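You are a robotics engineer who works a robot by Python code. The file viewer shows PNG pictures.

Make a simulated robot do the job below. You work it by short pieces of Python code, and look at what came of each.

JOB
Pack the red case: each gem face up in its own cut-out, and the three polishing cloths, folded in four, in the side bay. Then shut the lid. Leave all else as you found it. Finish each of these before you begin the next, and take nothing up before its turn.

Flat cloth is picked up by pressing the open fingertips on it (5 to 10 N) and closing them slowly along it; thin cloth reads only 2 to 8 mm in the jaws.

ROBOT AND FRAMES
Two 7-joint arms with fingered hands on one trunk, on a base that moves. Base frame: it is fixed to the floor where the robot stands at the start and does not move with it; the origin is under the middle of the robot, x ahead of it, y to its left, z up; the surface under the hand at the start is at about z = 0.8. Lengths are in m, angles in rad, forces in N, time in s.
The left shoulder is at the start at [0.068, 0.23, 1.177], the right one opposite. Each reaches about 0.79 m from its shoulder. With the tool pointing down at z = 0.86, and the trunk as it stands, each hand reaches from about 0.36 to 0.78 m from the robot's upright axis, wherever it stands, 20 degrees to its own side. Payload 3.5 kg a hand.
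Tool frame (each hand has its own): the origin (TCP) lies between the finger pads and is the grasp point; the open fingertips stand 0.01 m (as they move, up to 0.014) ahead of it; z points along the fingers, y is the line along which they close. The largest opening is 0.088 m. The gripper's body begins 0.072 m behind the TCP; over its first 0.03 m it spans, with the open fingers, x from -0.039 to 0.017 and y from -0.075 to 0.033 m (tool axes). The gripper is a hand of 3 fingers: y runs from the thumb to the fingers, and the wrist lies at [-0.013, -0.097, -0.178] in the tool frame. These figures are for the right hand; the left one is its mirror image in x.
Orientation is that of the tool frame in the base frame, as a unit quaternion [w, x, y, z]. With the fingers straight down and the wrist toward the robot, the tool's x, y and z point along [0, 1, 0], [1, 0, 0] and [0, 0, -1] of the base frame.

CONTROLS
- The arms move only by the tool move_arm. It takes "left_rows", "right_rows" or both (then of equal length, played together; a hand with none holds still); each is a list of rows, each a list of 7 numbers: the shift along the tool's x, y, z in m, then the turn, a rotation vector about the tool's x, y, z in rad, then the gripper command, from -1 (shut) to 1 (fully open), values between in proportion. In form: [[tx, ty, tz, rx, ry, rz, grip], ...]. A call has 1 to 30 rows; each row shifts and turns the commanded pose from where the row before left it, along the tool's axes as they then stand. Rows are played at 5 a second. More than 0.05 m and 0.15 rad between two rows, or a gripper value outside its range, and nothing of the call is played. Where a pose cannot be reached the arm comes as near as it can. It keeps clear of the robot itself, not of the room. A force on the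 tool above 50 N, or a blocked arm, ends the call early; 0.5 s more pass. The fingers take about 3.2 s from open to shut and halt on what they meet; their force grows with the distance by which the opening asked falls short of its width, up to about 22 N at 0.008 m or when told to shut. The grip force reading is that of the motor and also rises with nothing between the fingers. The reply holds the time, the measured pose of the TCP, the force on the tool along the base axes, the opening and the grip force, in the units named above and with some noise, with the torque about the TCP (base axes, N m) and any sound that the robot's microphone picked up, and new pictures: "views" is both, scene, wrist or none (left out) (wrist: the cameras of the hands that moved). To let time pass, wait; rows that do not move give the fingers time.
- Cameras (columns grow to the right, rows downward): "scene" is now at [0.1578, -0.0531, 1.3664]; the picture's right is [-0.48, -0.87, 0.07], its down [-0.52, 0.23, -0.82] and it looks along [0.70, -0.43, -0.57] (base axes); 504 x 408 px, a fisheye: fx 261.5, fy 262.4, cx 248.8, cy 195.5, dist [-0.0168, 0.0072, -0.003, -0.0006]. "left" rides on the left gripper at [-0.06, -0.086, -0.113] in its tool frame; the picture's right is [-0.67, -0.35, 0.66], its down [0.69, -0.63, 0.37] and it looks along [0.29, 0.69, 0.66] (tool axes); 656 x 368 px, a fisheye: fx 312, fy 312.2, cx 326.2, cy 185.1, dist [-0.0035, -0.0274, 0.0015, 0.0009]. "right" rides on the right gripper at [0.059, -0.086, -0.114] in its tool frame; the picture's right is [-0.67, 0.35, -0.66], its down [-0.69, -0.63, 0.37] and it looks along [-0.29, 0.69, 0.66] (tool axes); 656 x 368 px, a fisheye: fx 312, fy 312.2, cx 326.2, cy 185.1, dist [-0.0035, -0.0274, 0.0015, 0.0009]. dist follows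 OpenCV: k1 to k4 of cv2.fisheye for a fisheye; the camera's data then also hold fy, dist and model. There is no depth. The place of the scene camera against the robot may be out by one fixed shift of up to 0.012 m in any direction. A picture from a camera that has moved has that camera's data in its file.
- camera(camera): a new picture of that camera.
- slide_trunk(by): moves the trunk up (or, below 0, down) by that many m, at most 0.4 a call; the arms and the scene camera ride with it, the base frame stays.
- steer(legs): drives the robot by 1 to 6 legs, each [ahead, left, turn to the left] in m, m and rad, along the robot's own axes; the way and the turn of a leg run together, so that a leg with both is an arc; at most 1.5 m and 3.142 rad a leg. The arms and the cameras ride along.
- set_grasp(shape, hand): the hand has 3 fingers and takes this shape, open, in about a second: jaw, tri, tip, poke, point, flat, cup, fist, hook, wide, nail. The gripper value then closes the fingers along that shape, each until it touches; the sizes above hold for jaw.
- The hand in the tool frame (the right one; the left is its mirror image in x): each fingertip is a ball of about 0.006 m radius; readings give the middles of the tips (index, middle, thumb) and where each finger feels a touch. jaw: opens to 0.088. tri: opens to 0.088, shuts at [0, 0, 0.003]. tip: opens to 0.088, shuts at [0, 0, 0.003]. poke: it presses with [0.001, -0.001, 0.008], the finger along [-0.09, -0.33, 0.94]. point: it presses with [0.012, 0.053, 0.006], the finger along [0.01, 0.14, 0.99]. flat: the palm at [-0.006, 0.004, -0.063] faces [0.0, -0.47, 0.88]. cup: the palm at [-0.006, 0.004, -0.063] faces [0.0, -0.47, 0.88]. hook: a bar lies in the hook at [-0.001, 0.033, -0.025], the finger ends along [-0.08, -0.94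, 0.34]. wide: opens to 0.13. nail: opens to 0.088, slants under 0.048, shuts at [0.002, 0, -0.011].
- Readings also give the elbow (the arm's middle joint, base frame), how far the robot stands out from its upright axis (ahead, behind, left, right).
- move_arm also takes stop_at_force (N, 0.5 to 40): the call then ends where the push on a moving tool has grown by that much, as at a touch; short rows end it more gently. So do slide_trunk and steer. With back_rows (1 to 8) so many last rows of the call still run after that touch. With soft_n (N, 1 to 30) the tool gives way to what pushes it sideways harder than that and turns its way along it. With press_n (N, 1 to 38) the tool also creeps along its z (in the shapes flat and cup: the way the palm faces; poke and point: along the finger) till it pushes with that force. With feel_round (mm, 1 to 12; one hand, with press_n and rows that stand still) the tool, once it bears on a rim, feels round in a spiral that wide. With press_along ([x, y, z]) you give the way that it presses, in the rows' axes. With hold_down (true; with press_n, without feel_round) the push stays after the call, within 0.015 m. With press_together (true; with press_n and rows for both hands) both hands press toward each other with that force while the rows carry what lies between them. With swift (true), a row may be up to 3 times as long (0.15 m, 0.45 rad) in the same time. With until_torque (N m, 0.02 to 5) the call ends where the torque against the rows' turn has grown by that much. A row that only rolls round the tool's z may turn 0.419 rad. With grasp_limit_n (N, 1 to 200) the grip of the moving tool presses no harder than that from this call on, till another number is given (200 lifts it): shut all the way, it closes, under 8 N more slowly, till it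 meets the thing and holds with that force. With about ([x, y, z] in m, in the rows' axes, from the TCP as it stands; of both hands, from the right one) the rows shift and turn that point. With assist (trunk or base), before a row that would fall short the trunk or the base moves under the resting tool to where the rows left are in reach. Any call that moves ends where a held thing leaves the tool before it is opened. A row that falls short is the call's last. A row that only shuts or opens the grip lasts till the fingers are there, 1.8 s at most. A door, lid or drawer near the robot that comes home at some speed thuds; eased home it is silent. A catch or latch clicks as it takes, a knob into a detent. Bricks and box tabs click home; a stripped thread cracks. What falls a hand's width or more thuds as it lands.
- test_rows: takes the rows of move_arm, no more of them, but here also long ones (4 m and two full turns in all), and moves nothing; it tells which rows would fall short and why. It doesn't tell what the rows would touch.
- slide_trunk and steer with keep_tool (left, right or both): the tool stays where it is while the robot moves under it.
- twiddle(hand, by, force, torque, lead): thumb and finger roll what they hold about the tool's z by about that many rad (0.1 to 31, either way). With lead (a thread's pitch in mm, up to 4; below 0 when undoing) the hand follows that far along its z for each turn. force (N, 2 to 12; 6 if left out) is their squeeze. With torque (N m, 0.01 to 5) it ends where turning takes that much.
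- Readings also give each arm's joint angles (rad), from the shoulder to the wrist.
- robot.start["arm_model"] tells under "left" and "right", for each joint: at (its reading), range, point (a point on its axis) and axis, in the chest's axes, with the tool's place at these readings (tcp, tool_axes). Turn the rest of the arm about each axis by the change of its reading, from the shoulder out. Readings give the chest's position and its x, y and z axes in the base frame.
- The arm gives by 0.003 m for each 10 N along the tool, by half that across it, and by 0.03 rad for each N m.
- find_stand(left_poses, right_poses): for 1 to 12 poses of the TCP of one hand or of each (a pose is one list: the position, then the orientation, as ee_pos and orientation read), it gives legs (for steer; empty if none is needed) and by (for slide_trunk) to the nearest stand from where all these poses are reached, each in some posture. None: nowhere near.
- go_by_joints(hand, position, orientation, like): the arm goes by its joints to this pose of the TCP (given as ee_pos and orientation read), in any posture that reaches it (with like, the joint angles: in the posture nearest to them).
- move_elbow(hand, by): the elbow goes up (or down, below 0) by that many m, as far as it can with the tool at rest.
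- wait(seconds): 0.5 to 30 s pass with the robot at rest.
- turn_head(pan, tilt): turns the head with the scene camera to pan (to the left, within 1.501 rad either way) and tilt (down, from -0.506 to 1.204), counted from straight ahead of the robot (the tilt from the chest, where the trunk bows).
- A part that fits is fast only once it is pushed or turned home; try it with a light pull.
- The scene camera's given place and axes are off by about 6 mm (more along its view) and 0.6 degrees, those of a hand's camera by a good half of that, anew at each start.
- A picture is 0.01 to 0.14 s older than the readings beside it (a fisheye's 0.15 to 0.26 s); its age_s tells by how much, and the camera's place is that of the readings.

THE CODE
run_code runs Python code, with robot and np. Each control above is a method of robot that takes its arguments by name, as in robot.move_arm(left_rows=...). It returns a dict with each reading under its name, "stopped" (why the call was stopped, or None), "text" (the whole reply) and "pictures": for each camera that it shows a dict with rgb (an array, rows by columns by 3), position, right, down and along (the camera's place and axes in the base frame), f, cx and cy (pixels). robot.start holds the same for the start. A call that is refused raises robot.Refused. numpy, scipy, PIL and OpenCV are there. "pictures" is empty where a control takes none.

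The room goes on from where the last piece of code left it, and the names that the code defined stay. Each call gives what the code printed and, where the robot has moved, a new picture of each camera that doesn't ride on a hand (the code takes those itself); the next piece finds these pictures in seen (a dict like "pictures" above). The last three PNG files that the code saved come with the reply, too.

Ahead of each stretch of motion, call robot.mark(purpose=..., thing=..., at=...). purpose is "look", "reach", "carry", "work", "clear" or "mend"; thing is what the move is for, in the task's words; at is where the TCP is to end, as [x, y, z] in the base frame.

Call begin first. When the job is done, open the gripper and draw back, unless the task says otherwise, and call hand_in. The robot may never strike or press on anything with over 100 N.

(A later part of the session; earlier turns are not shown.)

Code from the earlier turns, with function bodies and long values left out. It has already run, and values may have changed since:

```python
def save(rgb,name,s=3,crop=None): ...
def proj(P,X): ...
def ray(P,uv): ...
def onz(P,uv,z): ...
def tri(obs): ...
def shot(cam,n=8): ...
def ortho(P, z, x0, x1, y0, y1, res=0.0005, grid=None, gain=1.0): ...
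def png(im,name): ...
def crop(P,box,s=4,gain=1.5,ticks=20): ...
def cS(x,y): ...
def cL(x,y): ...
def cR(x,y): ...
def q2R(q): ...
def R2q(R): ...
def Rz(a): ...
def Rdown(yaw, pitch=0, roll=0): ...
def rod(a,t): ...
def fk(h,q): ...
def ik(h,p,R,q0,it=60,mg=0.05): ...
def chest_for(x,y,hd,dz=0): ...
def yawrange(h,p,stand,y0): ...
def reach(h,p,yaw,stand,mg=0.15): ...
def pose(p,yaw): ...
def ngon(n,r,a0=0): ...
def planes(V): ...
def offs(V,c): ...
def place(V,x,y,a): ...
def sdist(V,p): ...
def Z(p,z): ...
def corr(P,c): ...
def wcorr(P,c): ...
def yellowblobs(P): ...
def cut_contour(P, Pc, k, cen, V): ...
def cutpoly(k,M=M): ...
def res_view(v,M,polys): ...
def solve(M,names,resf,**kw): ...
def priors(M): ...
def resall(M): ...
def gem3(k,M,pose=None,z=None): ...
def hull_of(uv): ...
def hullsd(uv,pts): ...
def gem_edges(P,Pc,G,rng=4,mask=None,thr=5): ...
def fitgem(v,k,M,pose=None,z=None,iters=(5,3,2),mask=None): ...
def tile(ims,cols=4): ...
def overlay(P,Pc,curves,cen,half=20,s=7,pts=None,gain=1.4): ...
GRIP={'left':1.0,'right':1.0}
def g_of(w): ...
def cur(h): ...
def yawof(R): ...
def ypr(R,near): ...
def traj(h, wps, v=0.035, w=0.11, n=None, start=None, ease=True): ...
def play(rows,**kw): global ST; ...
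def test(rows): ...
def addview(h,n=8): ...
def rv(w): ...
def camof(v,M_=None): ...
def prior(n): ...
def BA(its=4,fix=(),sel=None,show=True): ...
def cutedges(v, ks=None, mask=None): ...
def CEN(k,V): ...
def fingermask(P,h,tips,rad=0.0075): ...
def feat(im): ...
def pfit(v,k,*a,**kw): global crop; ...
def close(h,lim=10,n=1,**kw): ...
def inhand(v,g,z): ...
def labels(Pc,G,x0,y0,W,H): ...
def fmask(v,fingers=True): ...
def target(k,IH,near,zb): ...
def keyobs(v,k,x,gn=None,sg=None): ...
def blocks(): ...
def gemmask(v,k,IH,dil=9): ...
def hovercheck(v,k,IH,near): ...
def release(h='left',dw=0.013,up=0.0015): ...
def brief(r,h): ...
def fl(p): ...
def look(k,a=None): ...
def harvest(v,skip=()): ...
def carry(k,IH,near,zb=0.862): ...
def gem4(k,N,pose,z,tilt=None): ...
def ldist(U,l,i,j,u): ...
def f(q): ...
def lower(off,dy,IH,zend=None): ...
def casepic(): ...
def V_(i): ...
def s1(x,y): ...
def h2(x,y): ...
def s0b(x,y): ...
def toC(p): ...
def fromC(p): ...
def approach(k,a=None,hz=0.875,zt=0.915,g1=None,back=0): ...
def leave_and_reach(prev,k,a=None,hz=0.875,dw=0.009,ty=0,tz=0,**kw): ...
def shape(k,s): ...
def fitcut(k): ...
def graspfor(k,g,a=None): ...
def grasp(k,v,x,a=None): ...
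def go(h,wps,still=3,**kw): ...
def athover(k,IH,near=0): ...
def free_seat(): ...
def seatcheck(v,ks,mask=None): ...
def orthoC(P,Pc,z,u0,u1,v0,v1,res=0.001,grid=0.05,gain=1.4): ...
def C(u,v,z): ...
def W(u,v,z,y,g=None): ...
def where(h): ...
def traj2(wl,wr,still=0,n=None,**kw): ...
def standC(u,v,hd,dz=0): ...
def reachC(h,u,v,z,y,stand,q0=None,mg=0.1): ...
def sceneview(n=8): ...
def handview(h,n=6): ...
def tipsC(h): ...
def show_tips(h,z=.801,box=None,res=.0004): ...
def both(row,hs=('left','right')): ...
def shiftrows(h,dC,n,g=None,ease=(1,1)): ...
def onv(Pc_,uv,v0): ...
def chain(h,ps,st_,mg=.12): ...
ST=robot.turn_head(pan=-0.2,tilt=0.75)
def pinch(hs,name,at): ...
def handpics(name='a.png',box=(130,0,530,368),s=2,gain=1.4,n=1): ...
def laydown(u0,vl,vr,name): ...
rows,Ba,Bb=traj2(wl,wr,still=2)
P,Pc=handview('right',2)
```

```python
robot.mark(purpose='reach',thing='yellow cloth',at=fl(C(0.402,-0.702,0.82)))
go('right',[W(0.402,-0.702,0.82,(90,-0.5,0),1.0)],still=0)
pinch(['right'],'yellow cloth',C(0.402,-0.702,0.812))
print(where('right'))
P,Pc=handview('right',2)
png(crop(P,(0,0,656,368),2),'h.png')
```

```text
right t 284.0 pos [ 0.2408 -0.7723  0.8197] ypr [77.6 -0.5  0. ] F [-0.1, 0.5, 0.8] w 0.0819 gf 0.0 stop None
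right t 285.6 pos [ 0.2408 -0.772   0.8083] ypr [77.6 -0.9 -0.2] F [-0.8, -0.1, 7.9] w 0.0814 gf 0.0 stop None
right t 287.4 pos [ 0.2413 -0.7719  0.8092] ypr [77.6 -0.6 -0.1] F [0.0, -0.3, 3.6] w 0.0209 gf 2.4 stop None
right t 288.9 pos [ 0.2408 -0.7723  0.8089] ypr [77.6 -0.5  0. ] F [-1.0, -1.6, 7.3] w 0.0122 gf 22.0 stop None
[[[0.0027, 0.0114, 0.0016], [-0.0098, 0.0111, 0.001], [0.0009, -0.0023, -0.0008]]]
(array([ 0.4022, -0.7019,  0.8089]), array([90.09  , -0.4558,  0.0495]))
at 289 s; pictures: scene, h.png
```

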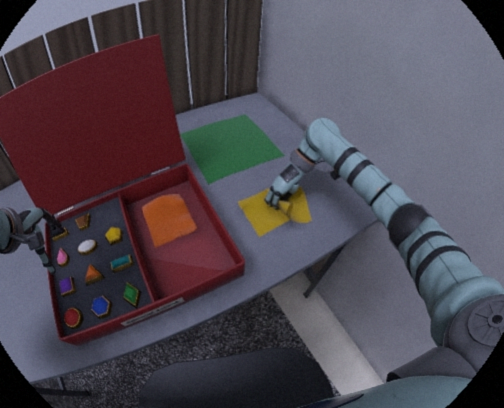

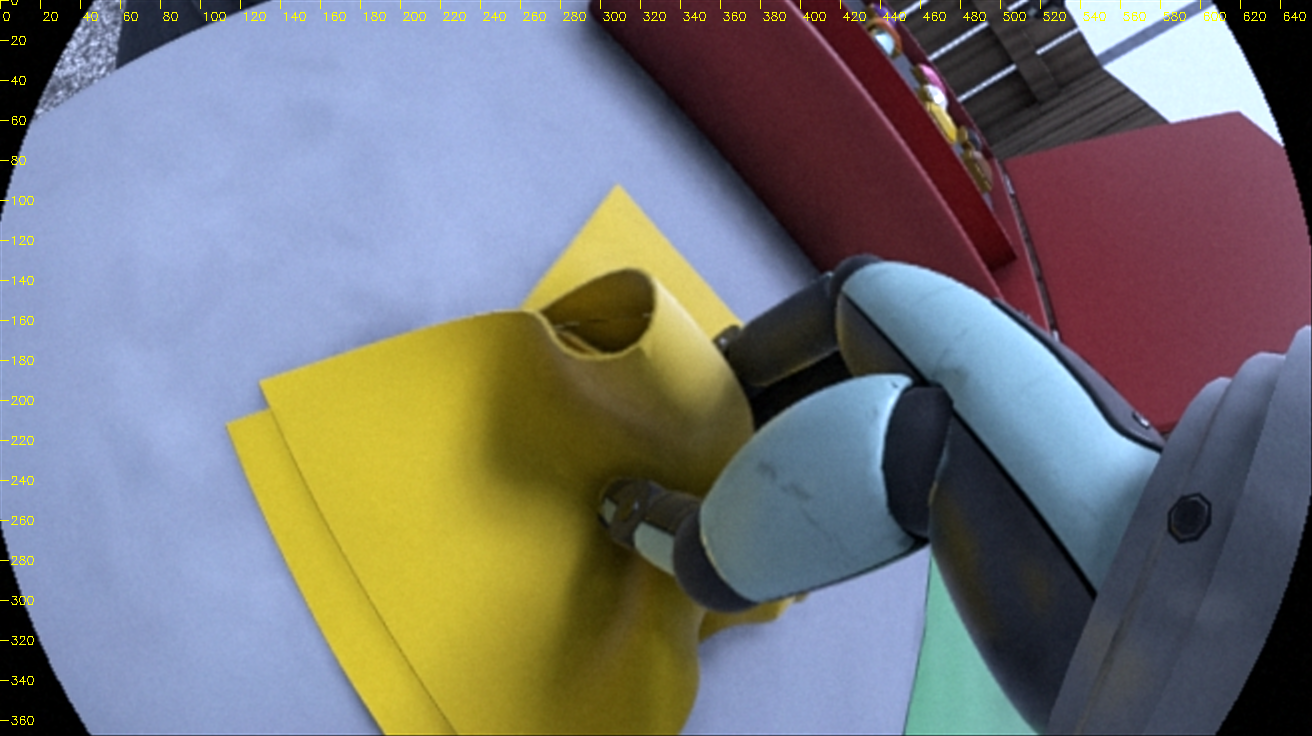

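```python
GRIP['right']=-1.0
robot.mark(purpose='carry',thing='yellow cloth',at=fl(C(0.395,-0.68,0.985)))
go('right',[W(0.402,-0.702,0.86,(90,0,0),-1.0),W(0.402,-0.70,0.93,(88,0,0),-1.0),W(0.395,-0.68,0.985,(76,1,0),-1.0)],v=0.025,still=2)
P,Pc=handview('right',1)
png(crop(P,(0,0,656,368),2),'h.png')
P,Pc=sceneview(2)
png(crop(P,(140,100,380,300),4),'s.png')
```

```text
right t 292.0 pos [ 0.2379 -0.749   0.9823] ypr [63.8  1.   0.2] F [0.2, 0.0, -2.5] w 0.006 gf 22.6 stop None
at 293 s; pictures: scene, h.png, s.png
```

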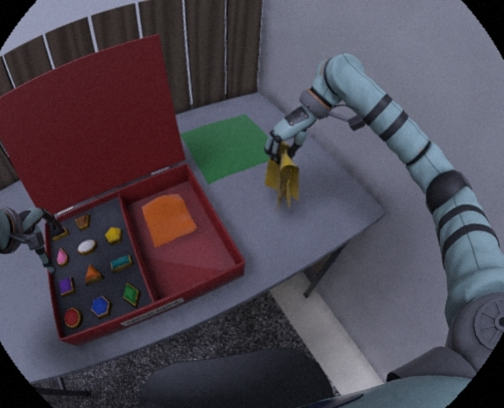

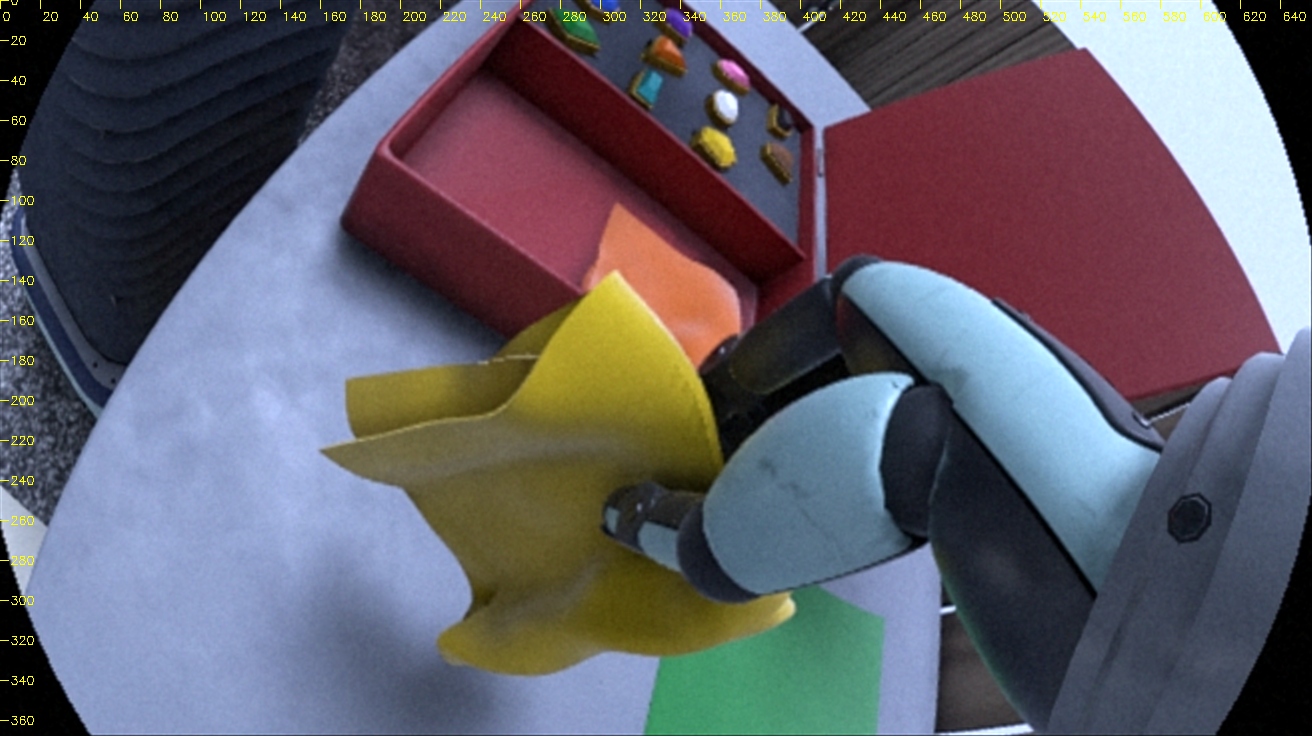

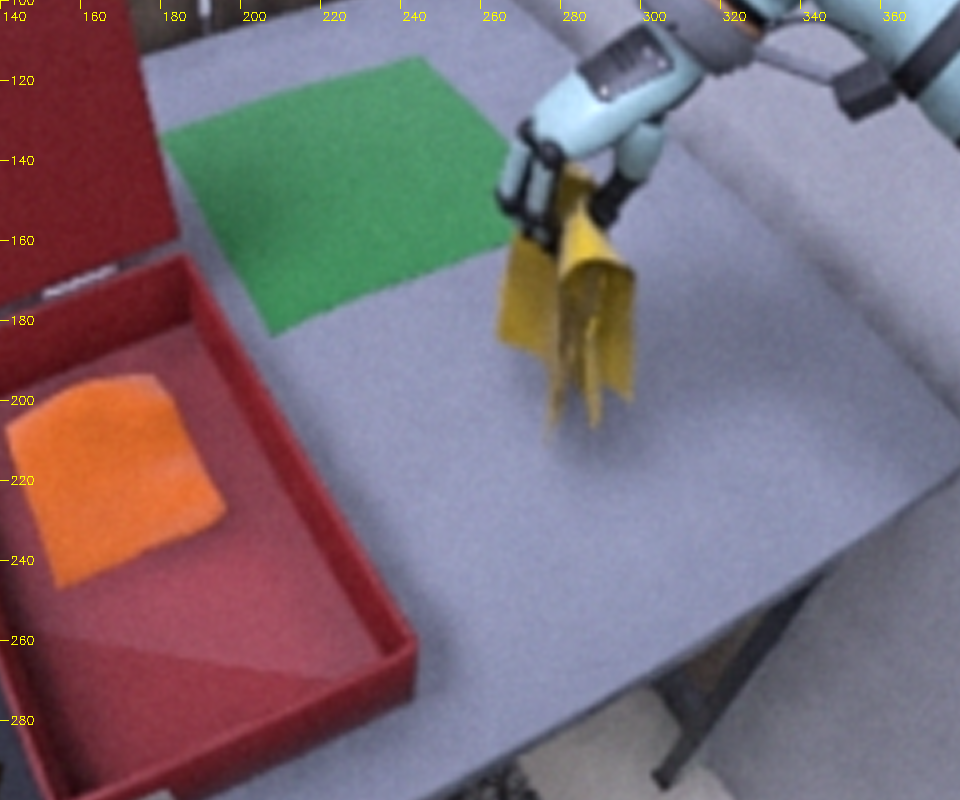

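```python
robot.mark(purpose='carry',thing='yellow cloth',at=fl(C(0.352,-0.43,0.965)))
go('right',[W(0.38,-0.60,0.995,(48,2,0),-1.0),W(0.36,-0.48,0.992,(12,3,0),-1.0),W(0.355,-0.435,0.982,(0,4,0),-1.0),W(0.352,-0.43,0.965,(0,5,0),-1.0)],v=0.025,still=3)
P,Pc=handview('right',1)
png(crop(P,(0,0,656,368),2),'h.png')
P,Pc=sceneview(2)
png(crop(P,(80,130,320,350),4),'s.png')
```

```text
right t 297.2 pos [ 0.2526 -0.4966  0.9644] ypr [-12.7   4.8  -0.1] F [0.3, 0.5, 0.0] w 0.0057 gf 21.9 stop None
at 299 s; pictures: scene, h.png, s.png
```

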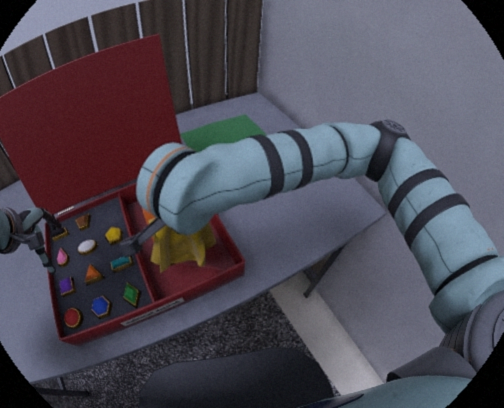

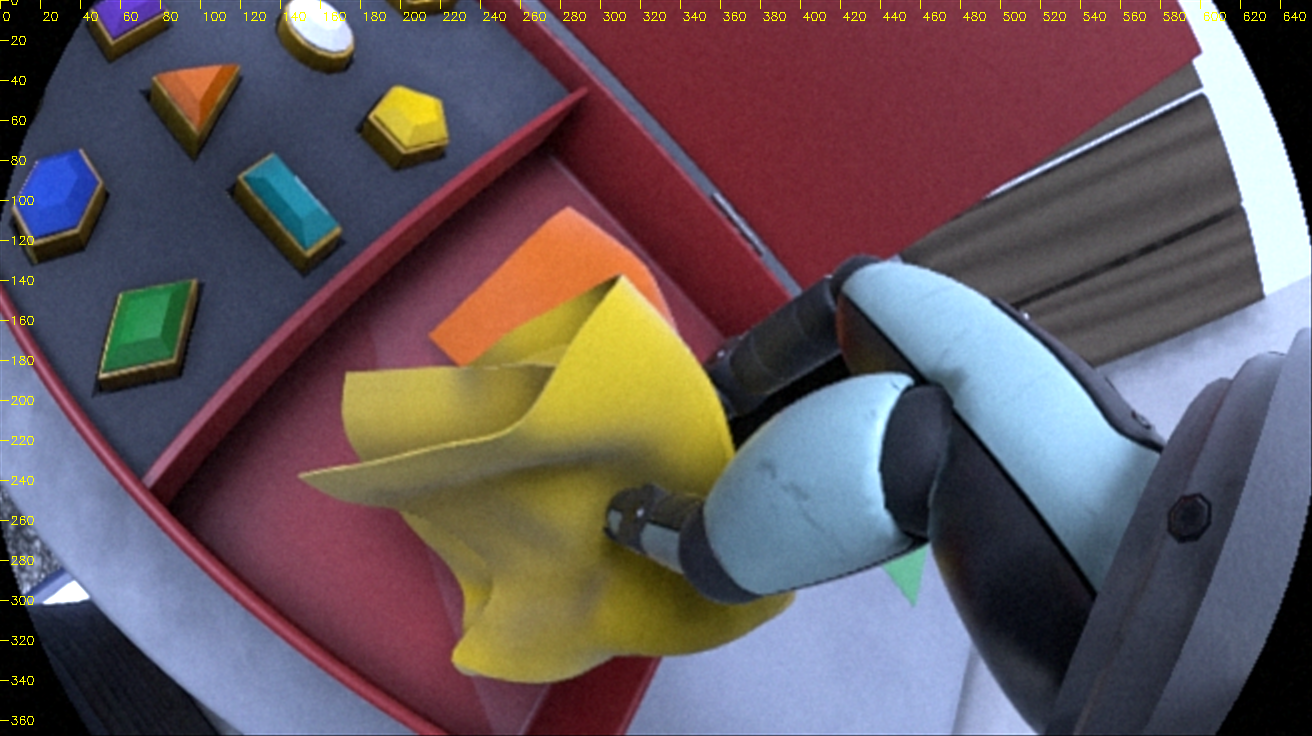

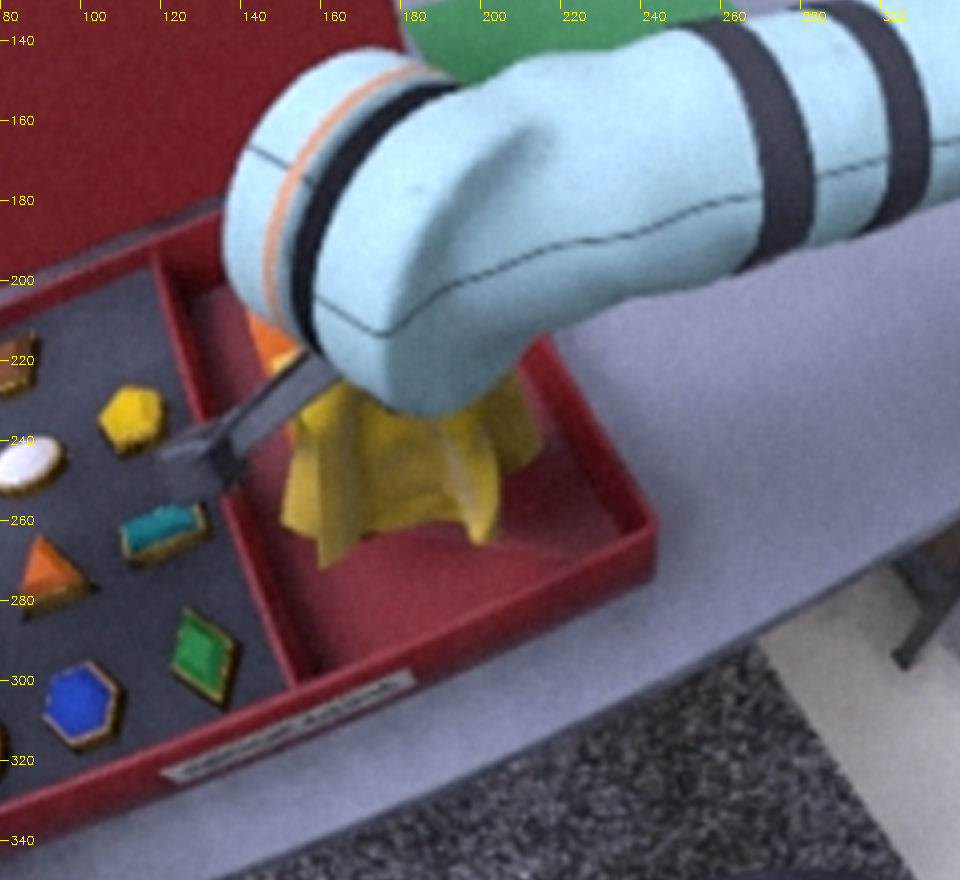

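```python
Ph,Phc=handview('right',1)
Ps,Psc=sceneview(1)
for a,b in [((150,238),(161,271.5)),((228,330),(200.5,265.5)),((172,187),(150.5,260.5))]:
    X=tri([(Phc,a),(Psc,b)])
    X=X[0] if isinstance(X,tuple) else X
    print(toC(X))
```

```text
[ 0.3208 -0.3714  0.9023]
[ 0.3095 -0.4461  0.8815]
[ 0.3571 -0.3599  0.8918]
at 301 s; pictures: none, as the robot has not moved
```

```python
robot.mark(purpose='carry',thing='yellow cloth',at=fl(C(0.452,-0.43,0.832)))
go('right',[W(0.350,-0.43,0.93,(0,7,0),-1.0),W(0.350,-0.43,0.903,(0,11,0),-1.0),W(0.382,-0.43,0.879,(0,15,0),-1.0),W(0.422,-0.43,0.849,(0,21,0),-1.0),W(0.452,-0.43,0.832,(0,24,0),-1.0)],v=0.015,still=2)
P,Pc=handview('right',1)
png(crop(P,(0,0,656,368),2),'h.png')
P,Pc=sceneview(2)
png(crop(P,(80,130,320,350),4),'s.png')
```

```text
right t 304.5 pos [ 0.3486 -0.5172  0.8318] ypr [-12.4  23.8   0. ] F [0.5, 2.0, -0.5] w 0.0057 gf 22.0 stop None
at 306 s; pictures: scene, h.png, s.png
```

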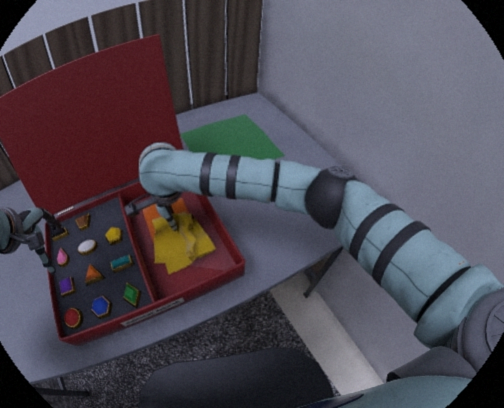

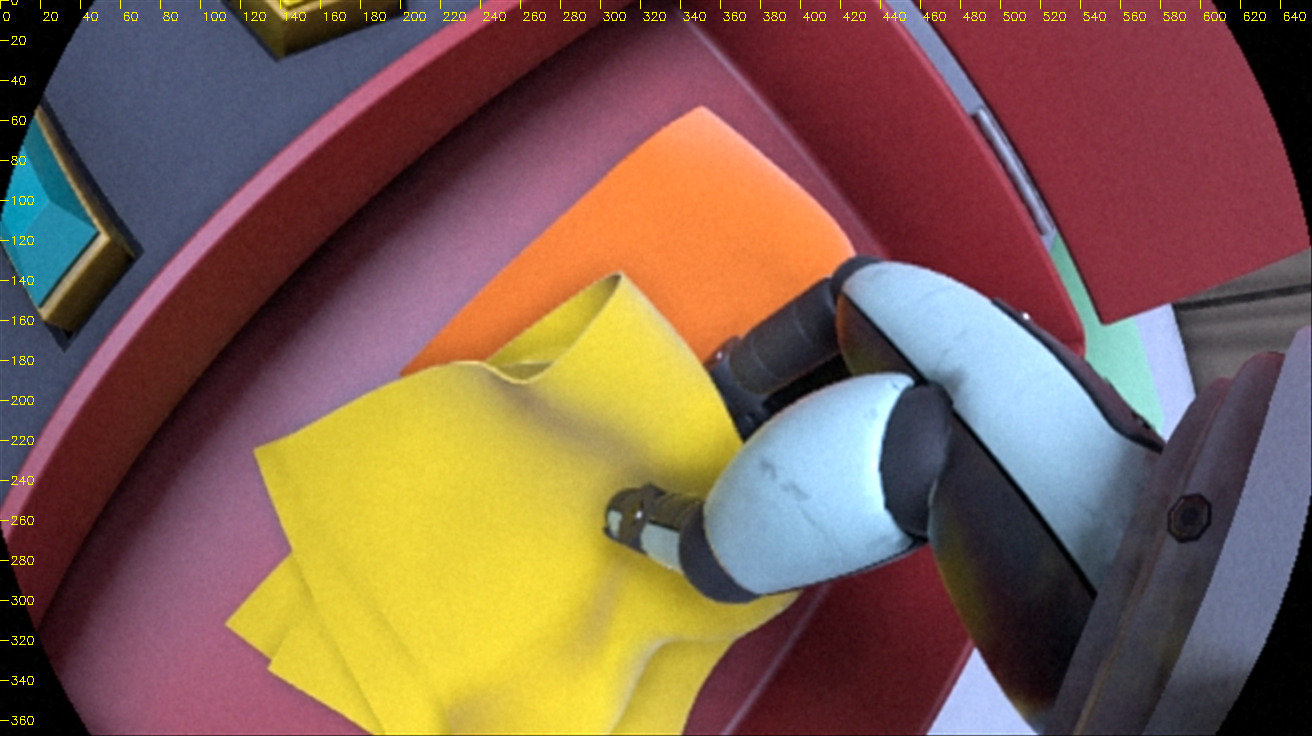

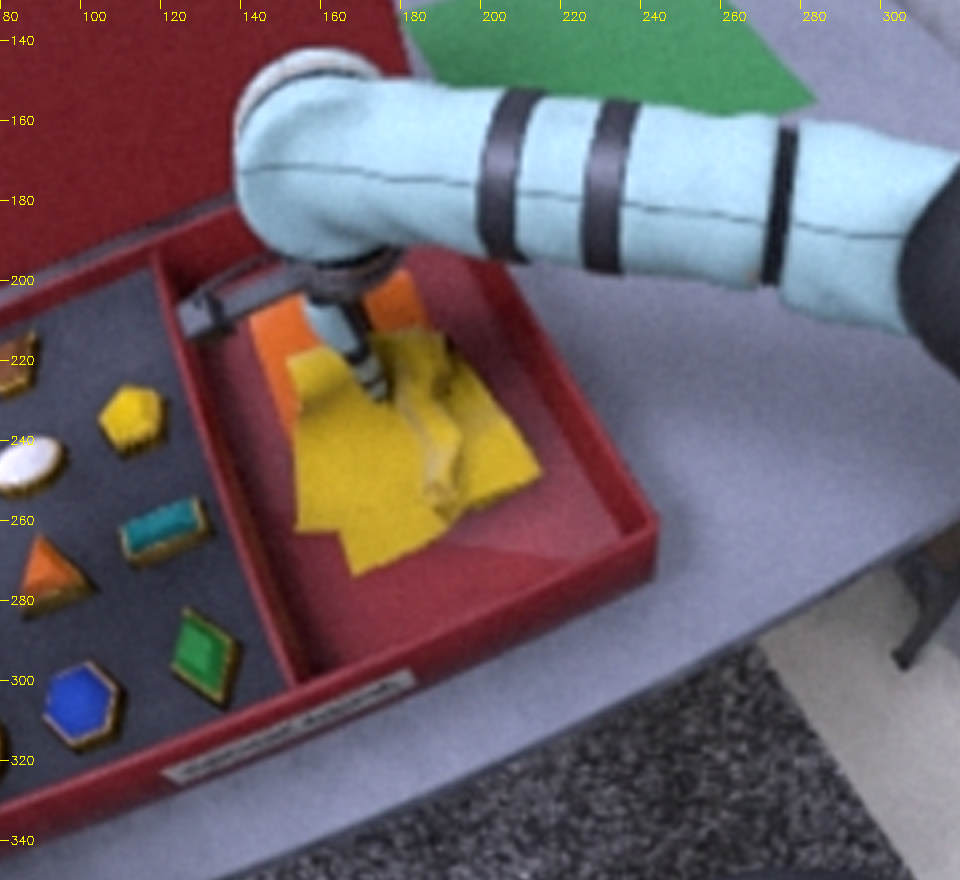

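```python
Ph,Phc=handview('right',2)
Ps,Psc=sceneview(4)
a=orthoC(Ph,Phc,0.811,0.27,0.62,-0.56,-0.30,0.0005,0.05)
b=orthoC(Ps,Psc,0.811,0.27,0.62,-0.56,-0.30,0.0005,0.05)
png(tile([a,b],2),'o.png')
```

```text
at 308 s; pictures: o.png
```

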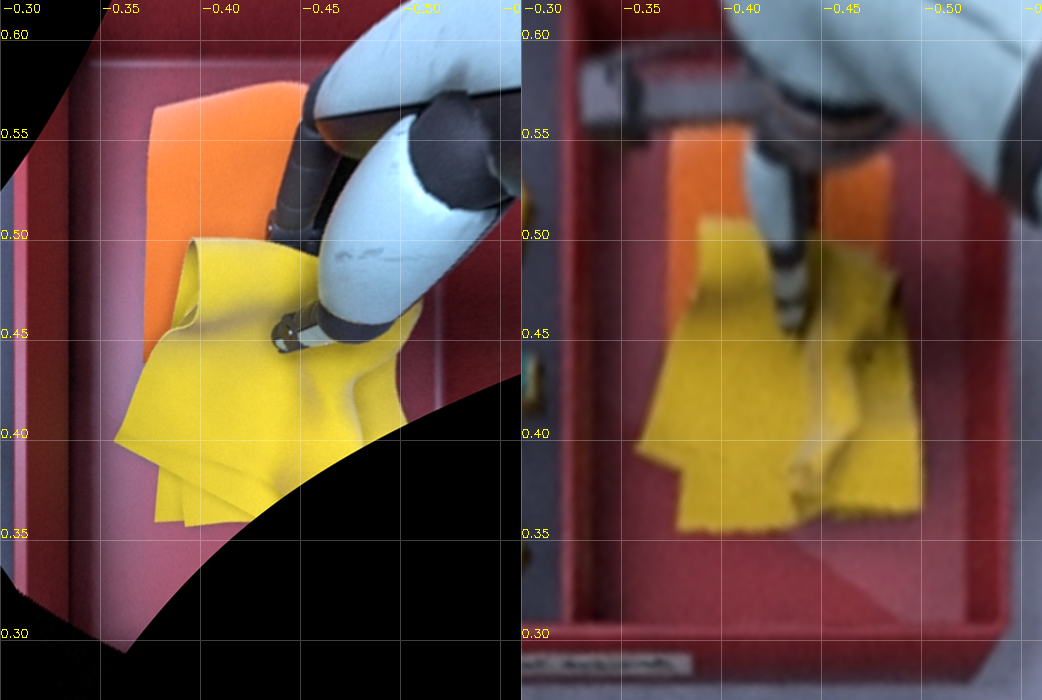

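```python
robot.mark(purpose='clear',thing='yellow cloth',at=fl(C(0.475,-0.43,0.93)))
play({'right':[[0,0,0,0,0,0,g_of(0.03)]]})
go('right',[W(0.462,-0.43,0.833,(0,16,0),g_of(0.045)),W(0.472,-0.43,0.836,(0,5,0),g_of(0.062))],n=5,still=1)
P,Pc=handview('right',1)
png(crop(P,(0,0,656,368),2),'h.png')
```

```text
right t 309.8 pos [ 0.3483 -0.5171  0.8322] ypr [-12.4  23.7   0.1] F [0.4, 1.8, -0.6] w 0.0304 gf 0.1 stop None
right t 311.6 pos [ 0.3675 -0.5218  0.8358] ypr [-12.5   5.3  -0. ] F [0.4, 0.9, -1.2] w 0.0612 gf 0.2 stop None
at 312 s; pictures: scene, h.png
```

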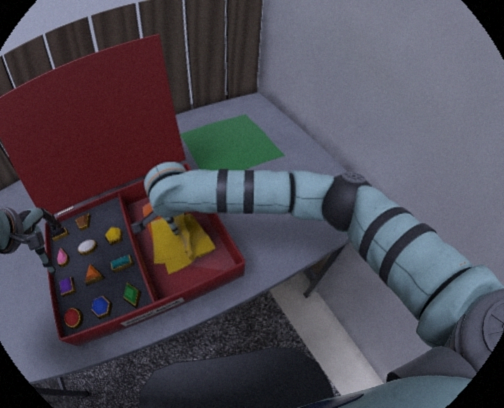

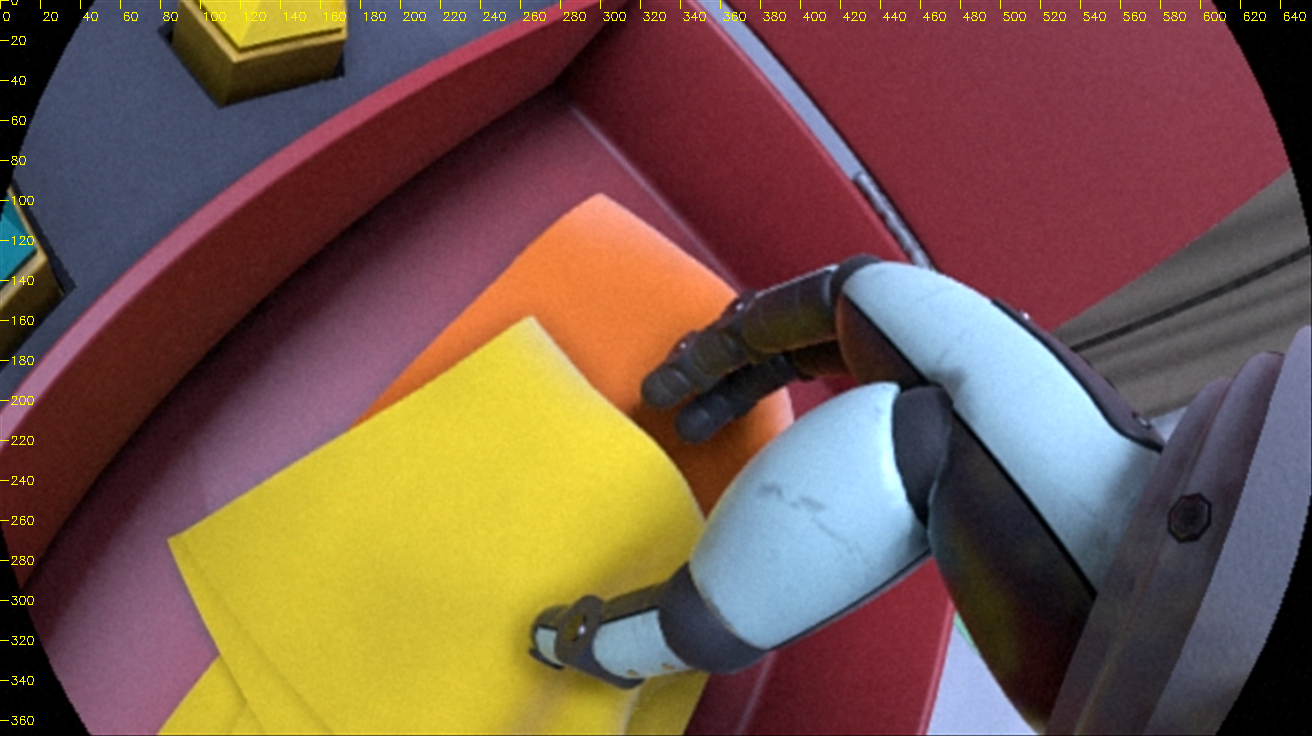

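```python
go('right',[W(0.472,-0.43,0.875,(0,4,0),g_of(0.065)),W(0.465,-0.445,0.93,(0,4,0),g_of(0.075))],v=0.025,still=2)
Ph,Phc=handview('right',2)
png(crop(Ph,(0,0,656,368),2),'h.png')
Ps,Psc=sceneview(4)
a=orthoC(Ph,Phc,0.812,0.27,0.62,-0.56,-0.30,0.0005,0.05)
b=orthoC(Ps,Psc,0.812,0.27,0.62,-0.56,-0.30,0.0005,0.05)
png(tile([a,b],2),'o.png')
```

```text
right t 315.4 pos [ 0.3578 -0.5351  0.9297] ypr [-12.4   3.9   0.1] F [-0.5, 1.6, -1.7] w 0.075 gf 0.1 stop None
at 317 s; pictures: scene, h.png, o.png
```

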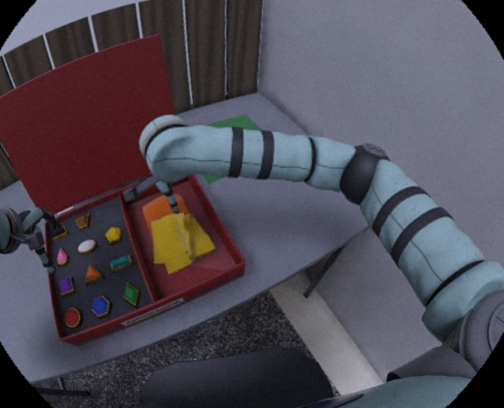

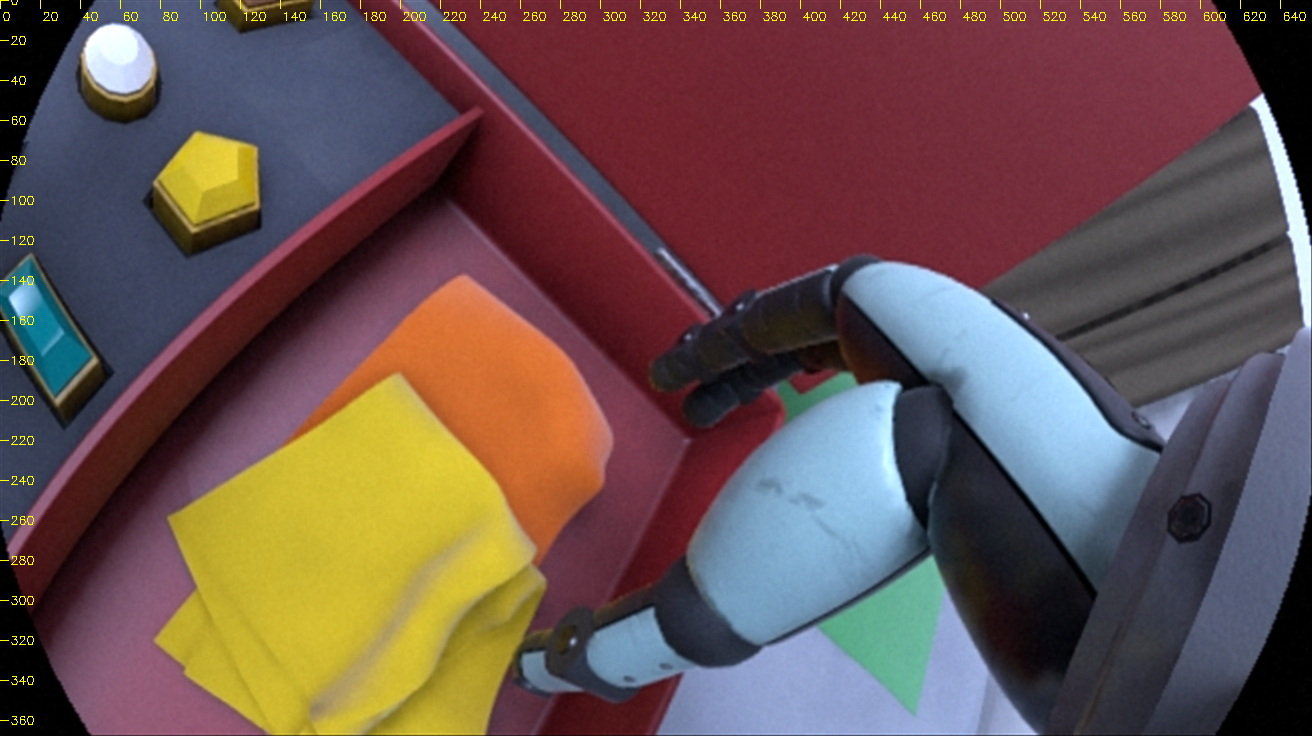

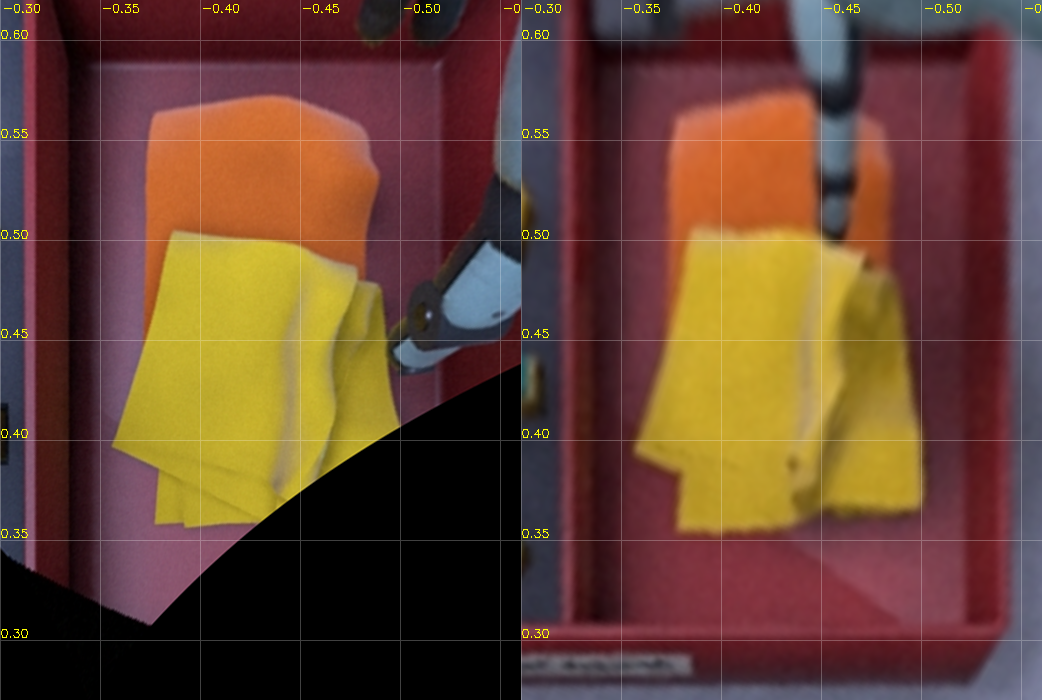

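```python
Ps,Psc=sceneview(10)
png(crop(Ps,(135,190,235,285),10,gain=1.3,ticks=10),'s.png')
Ph,Phc=handview('right',5)
png(crop(Ph,(60,160,300,368),5,gain=1.2),'h.png')
Pl,Plc=handview('left',4)
png(crop(Pl,(0,0,656,368),2),'l.png')
```

```text
at 323 s; pictures: s.png, h.png, l.png
```

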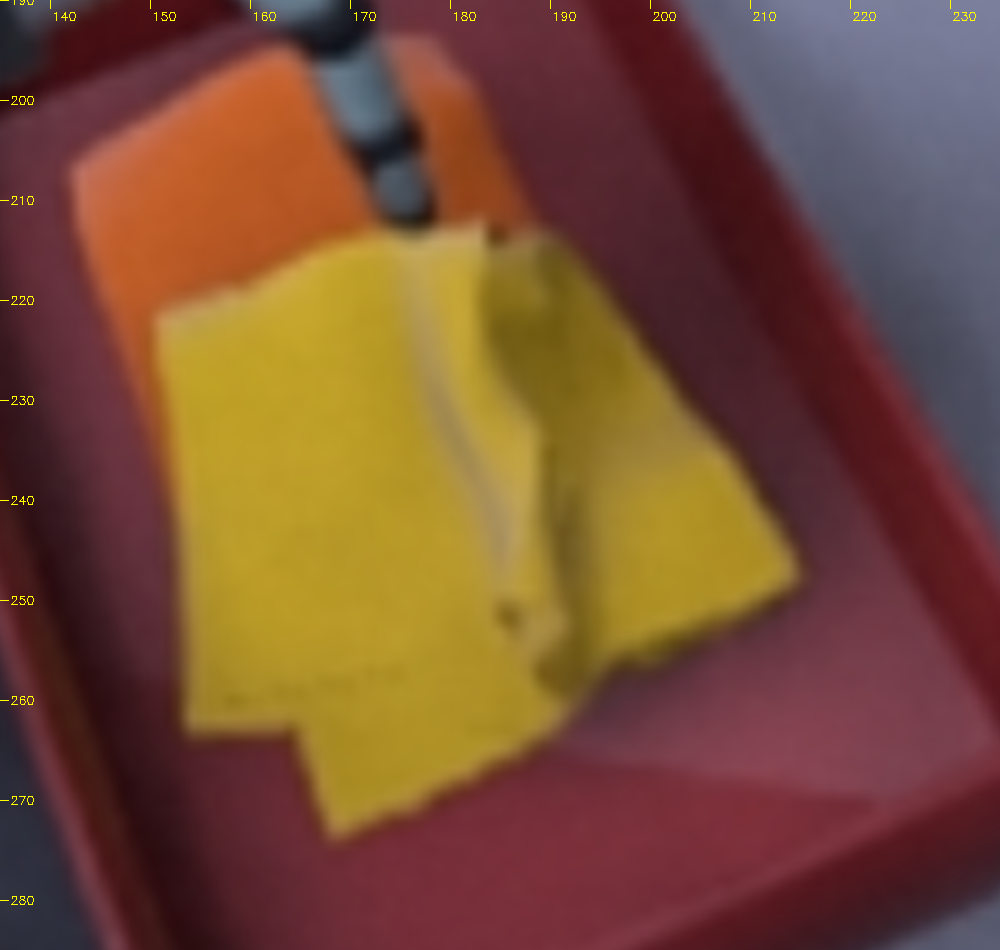

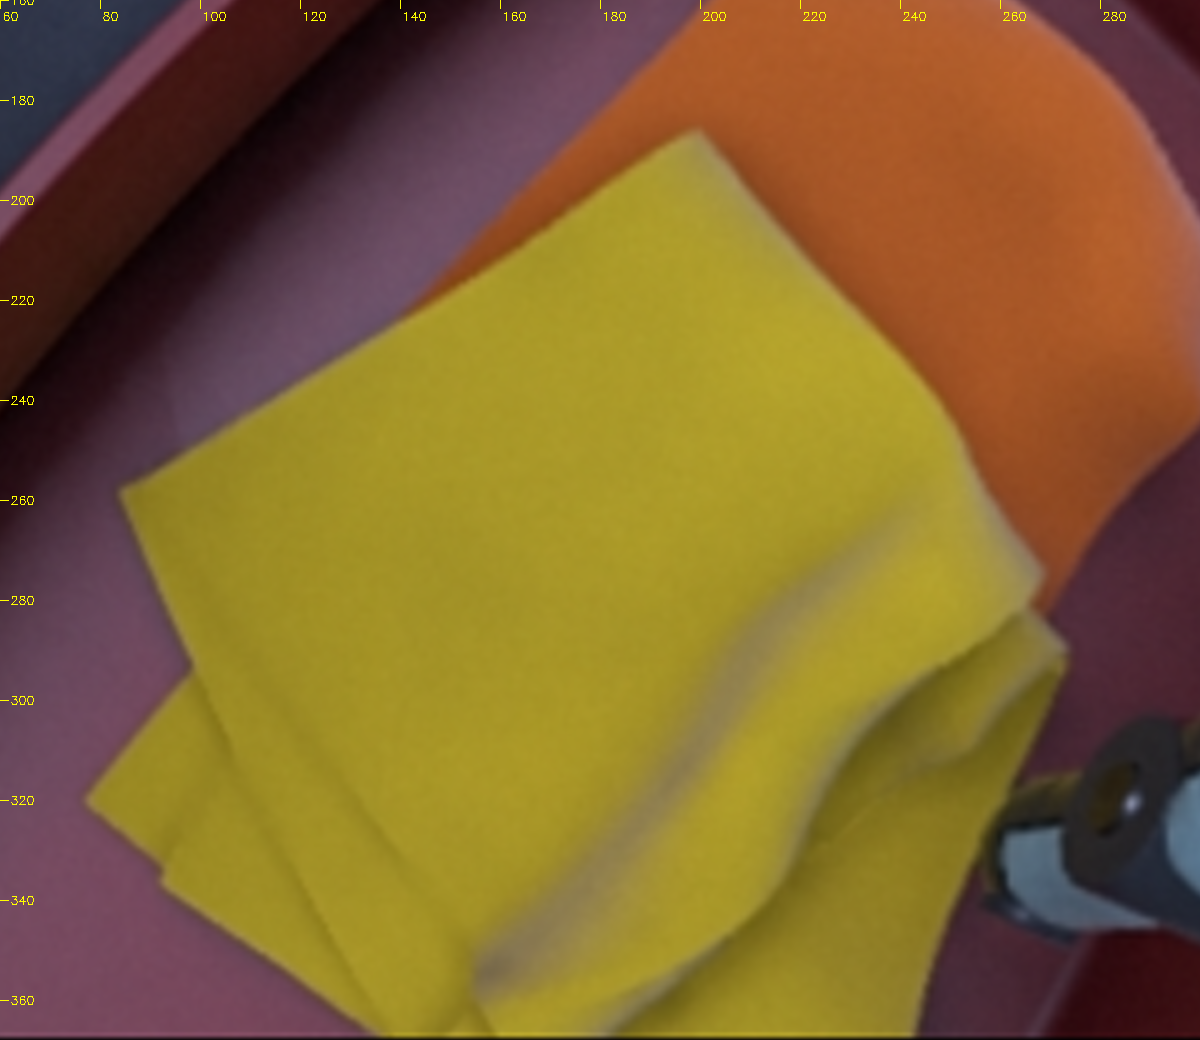

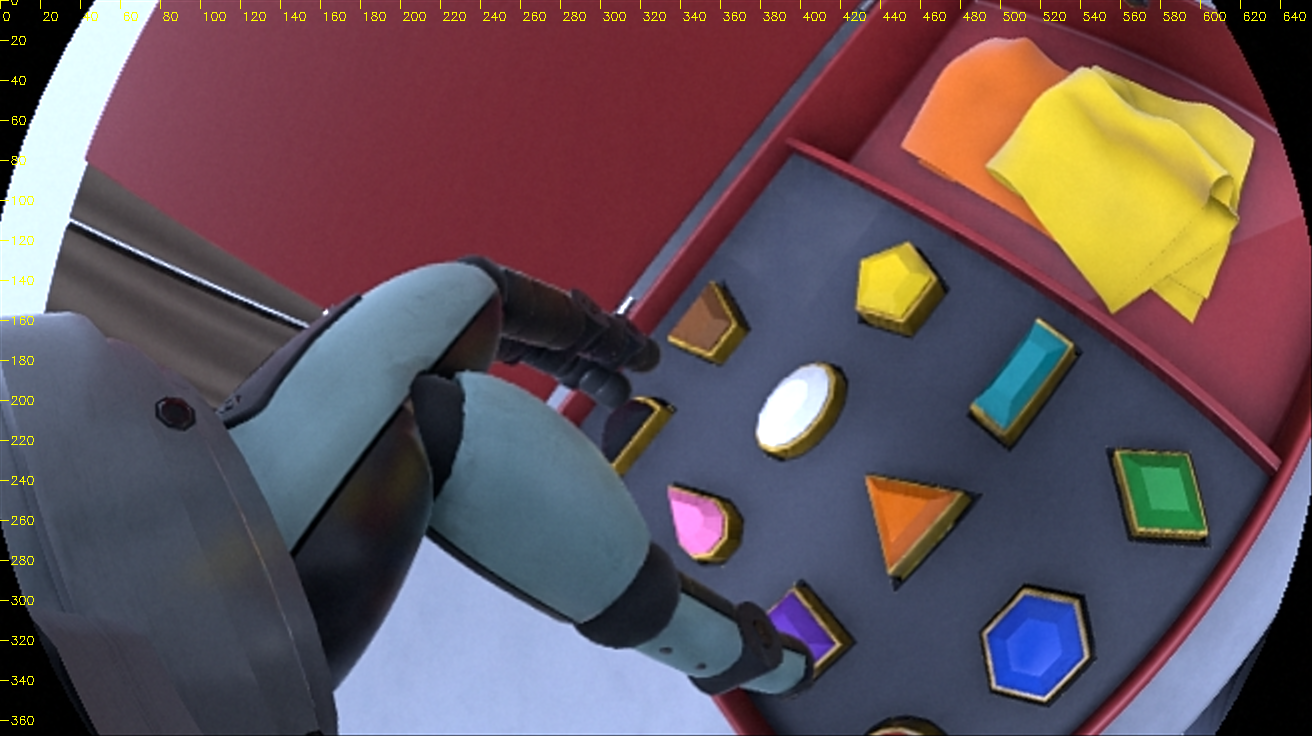

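```python
Pl,Plc=handview('left',8)
png(crop(Pl,(480,20,640,175),7,gain=1.0,ticks=10),'l.png')
def T(*obs):
    X=tri(list(obs)); 
    if isinstance(X,tuple): return toC(X[0]),X[1]
    return toC(X)
print('topcorner',T((Phc,(84,258)),(Psc,(153.7,263.3)),(Plc,(556,157))))
print('botcorner',T((Phc,(77,320)),(Psc,(168.3,274)),(Plc,(596,161))))
print('fold left',T((Phc,(199,186)),(Psc,(150.7,221.5)),(Plc,(493,84))))
print('ridge far',T((Phc,(269,275)),(Psc,(183.3,212.5)),(Plc,(545,34))))
print('curl',T((Phc,(155,358)),(Psc,(185,251)),(Plc,(605,93))))
print('bot right',T((Psc,(215,248)),(Plc,(627,70))))
```

```text
topcorner (array([ 0.3977, -0.3553,  0.8053]), [array([0.5, 0.5]), array([-0.2, -0.2]), array([0.2, 0.6])])
botcorner (array([ 0.3579, -0.3775,  0.8058]), [array([0.6, 0.1]), array([-0.2, -0.2]), array([0.5, 0.8])])
fold left (array([ 0.5009, -0.3862,  0.8186]), [array([-0.4,  0.5]), array([ 0. , -0.1]), array([-0.3, -0.1])])
ridge far (array([ 0.472 , -0.4683,  0.8391]), [array([-2.1,  3.9]), array([0.1, 0.1]), array([-2.8, -1.4])])
curl (array([ 0.3766, -0.4329,  0.8376]), [array([1.2, 0.3]), array([-0.3, -0.1]), array([0.4, 0.6])])
bot right (array([ 0.3664, -0.4996,  0.8117]), [array([ 0. , -0.2]), array([0.2, 0.3])])
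at 326 s; pictures: l.png
```

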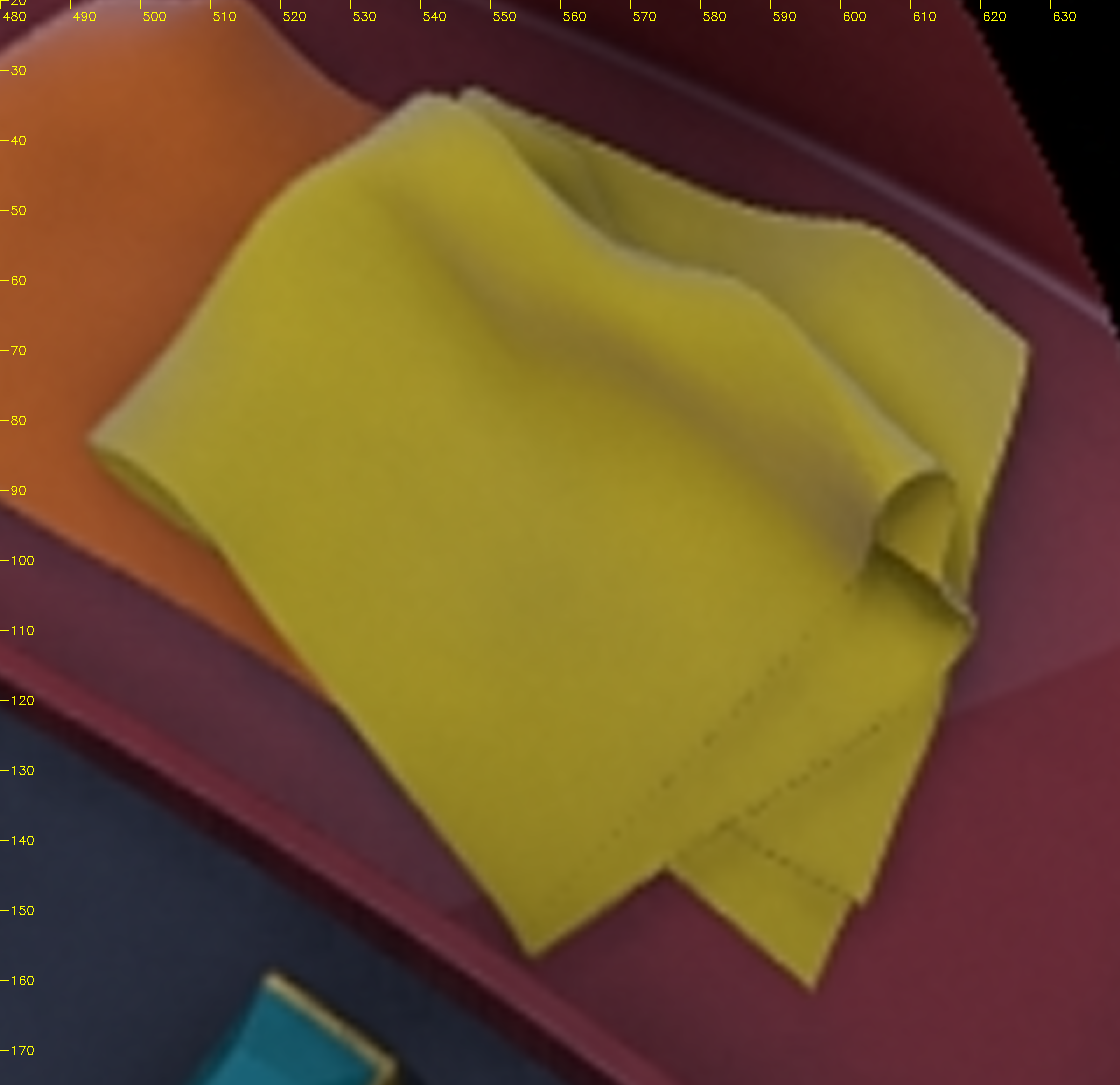

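```python
robot.mark(purpose='mend',thing='yellow cloth',at=fl(C(0.396,-0.446,0.862)))
go('right',[W(0.42,-0.446,0.915,(42,3,0),g_of(0.055)),W(0.399,-0.446,0.885,(70,2,0),g_of(0.048)),W(0.396,-0.446,0.862,(76,2,0),g_of(0.046))],v=0.02,still=2)
Ph,Phc=handview('right',3)
png(crop(Ph,(100,60,500,368),3,gain=1.2),'h.png')
Pl,Plc=handview('left',3)
png(crop(Pl,(440,0,656,190),5,gain=1.0,ticks=10),'l.png')
```

```text
right t 329.9 pos [ 0.2903 -0.5213  0.8621] ypr [63.3  2.1  0.2] F [-0.7, 0.6, -1.7] w 0.0469 gf 0.0 stop None
at 332 s; pictures: scene, h.png, l.png
```

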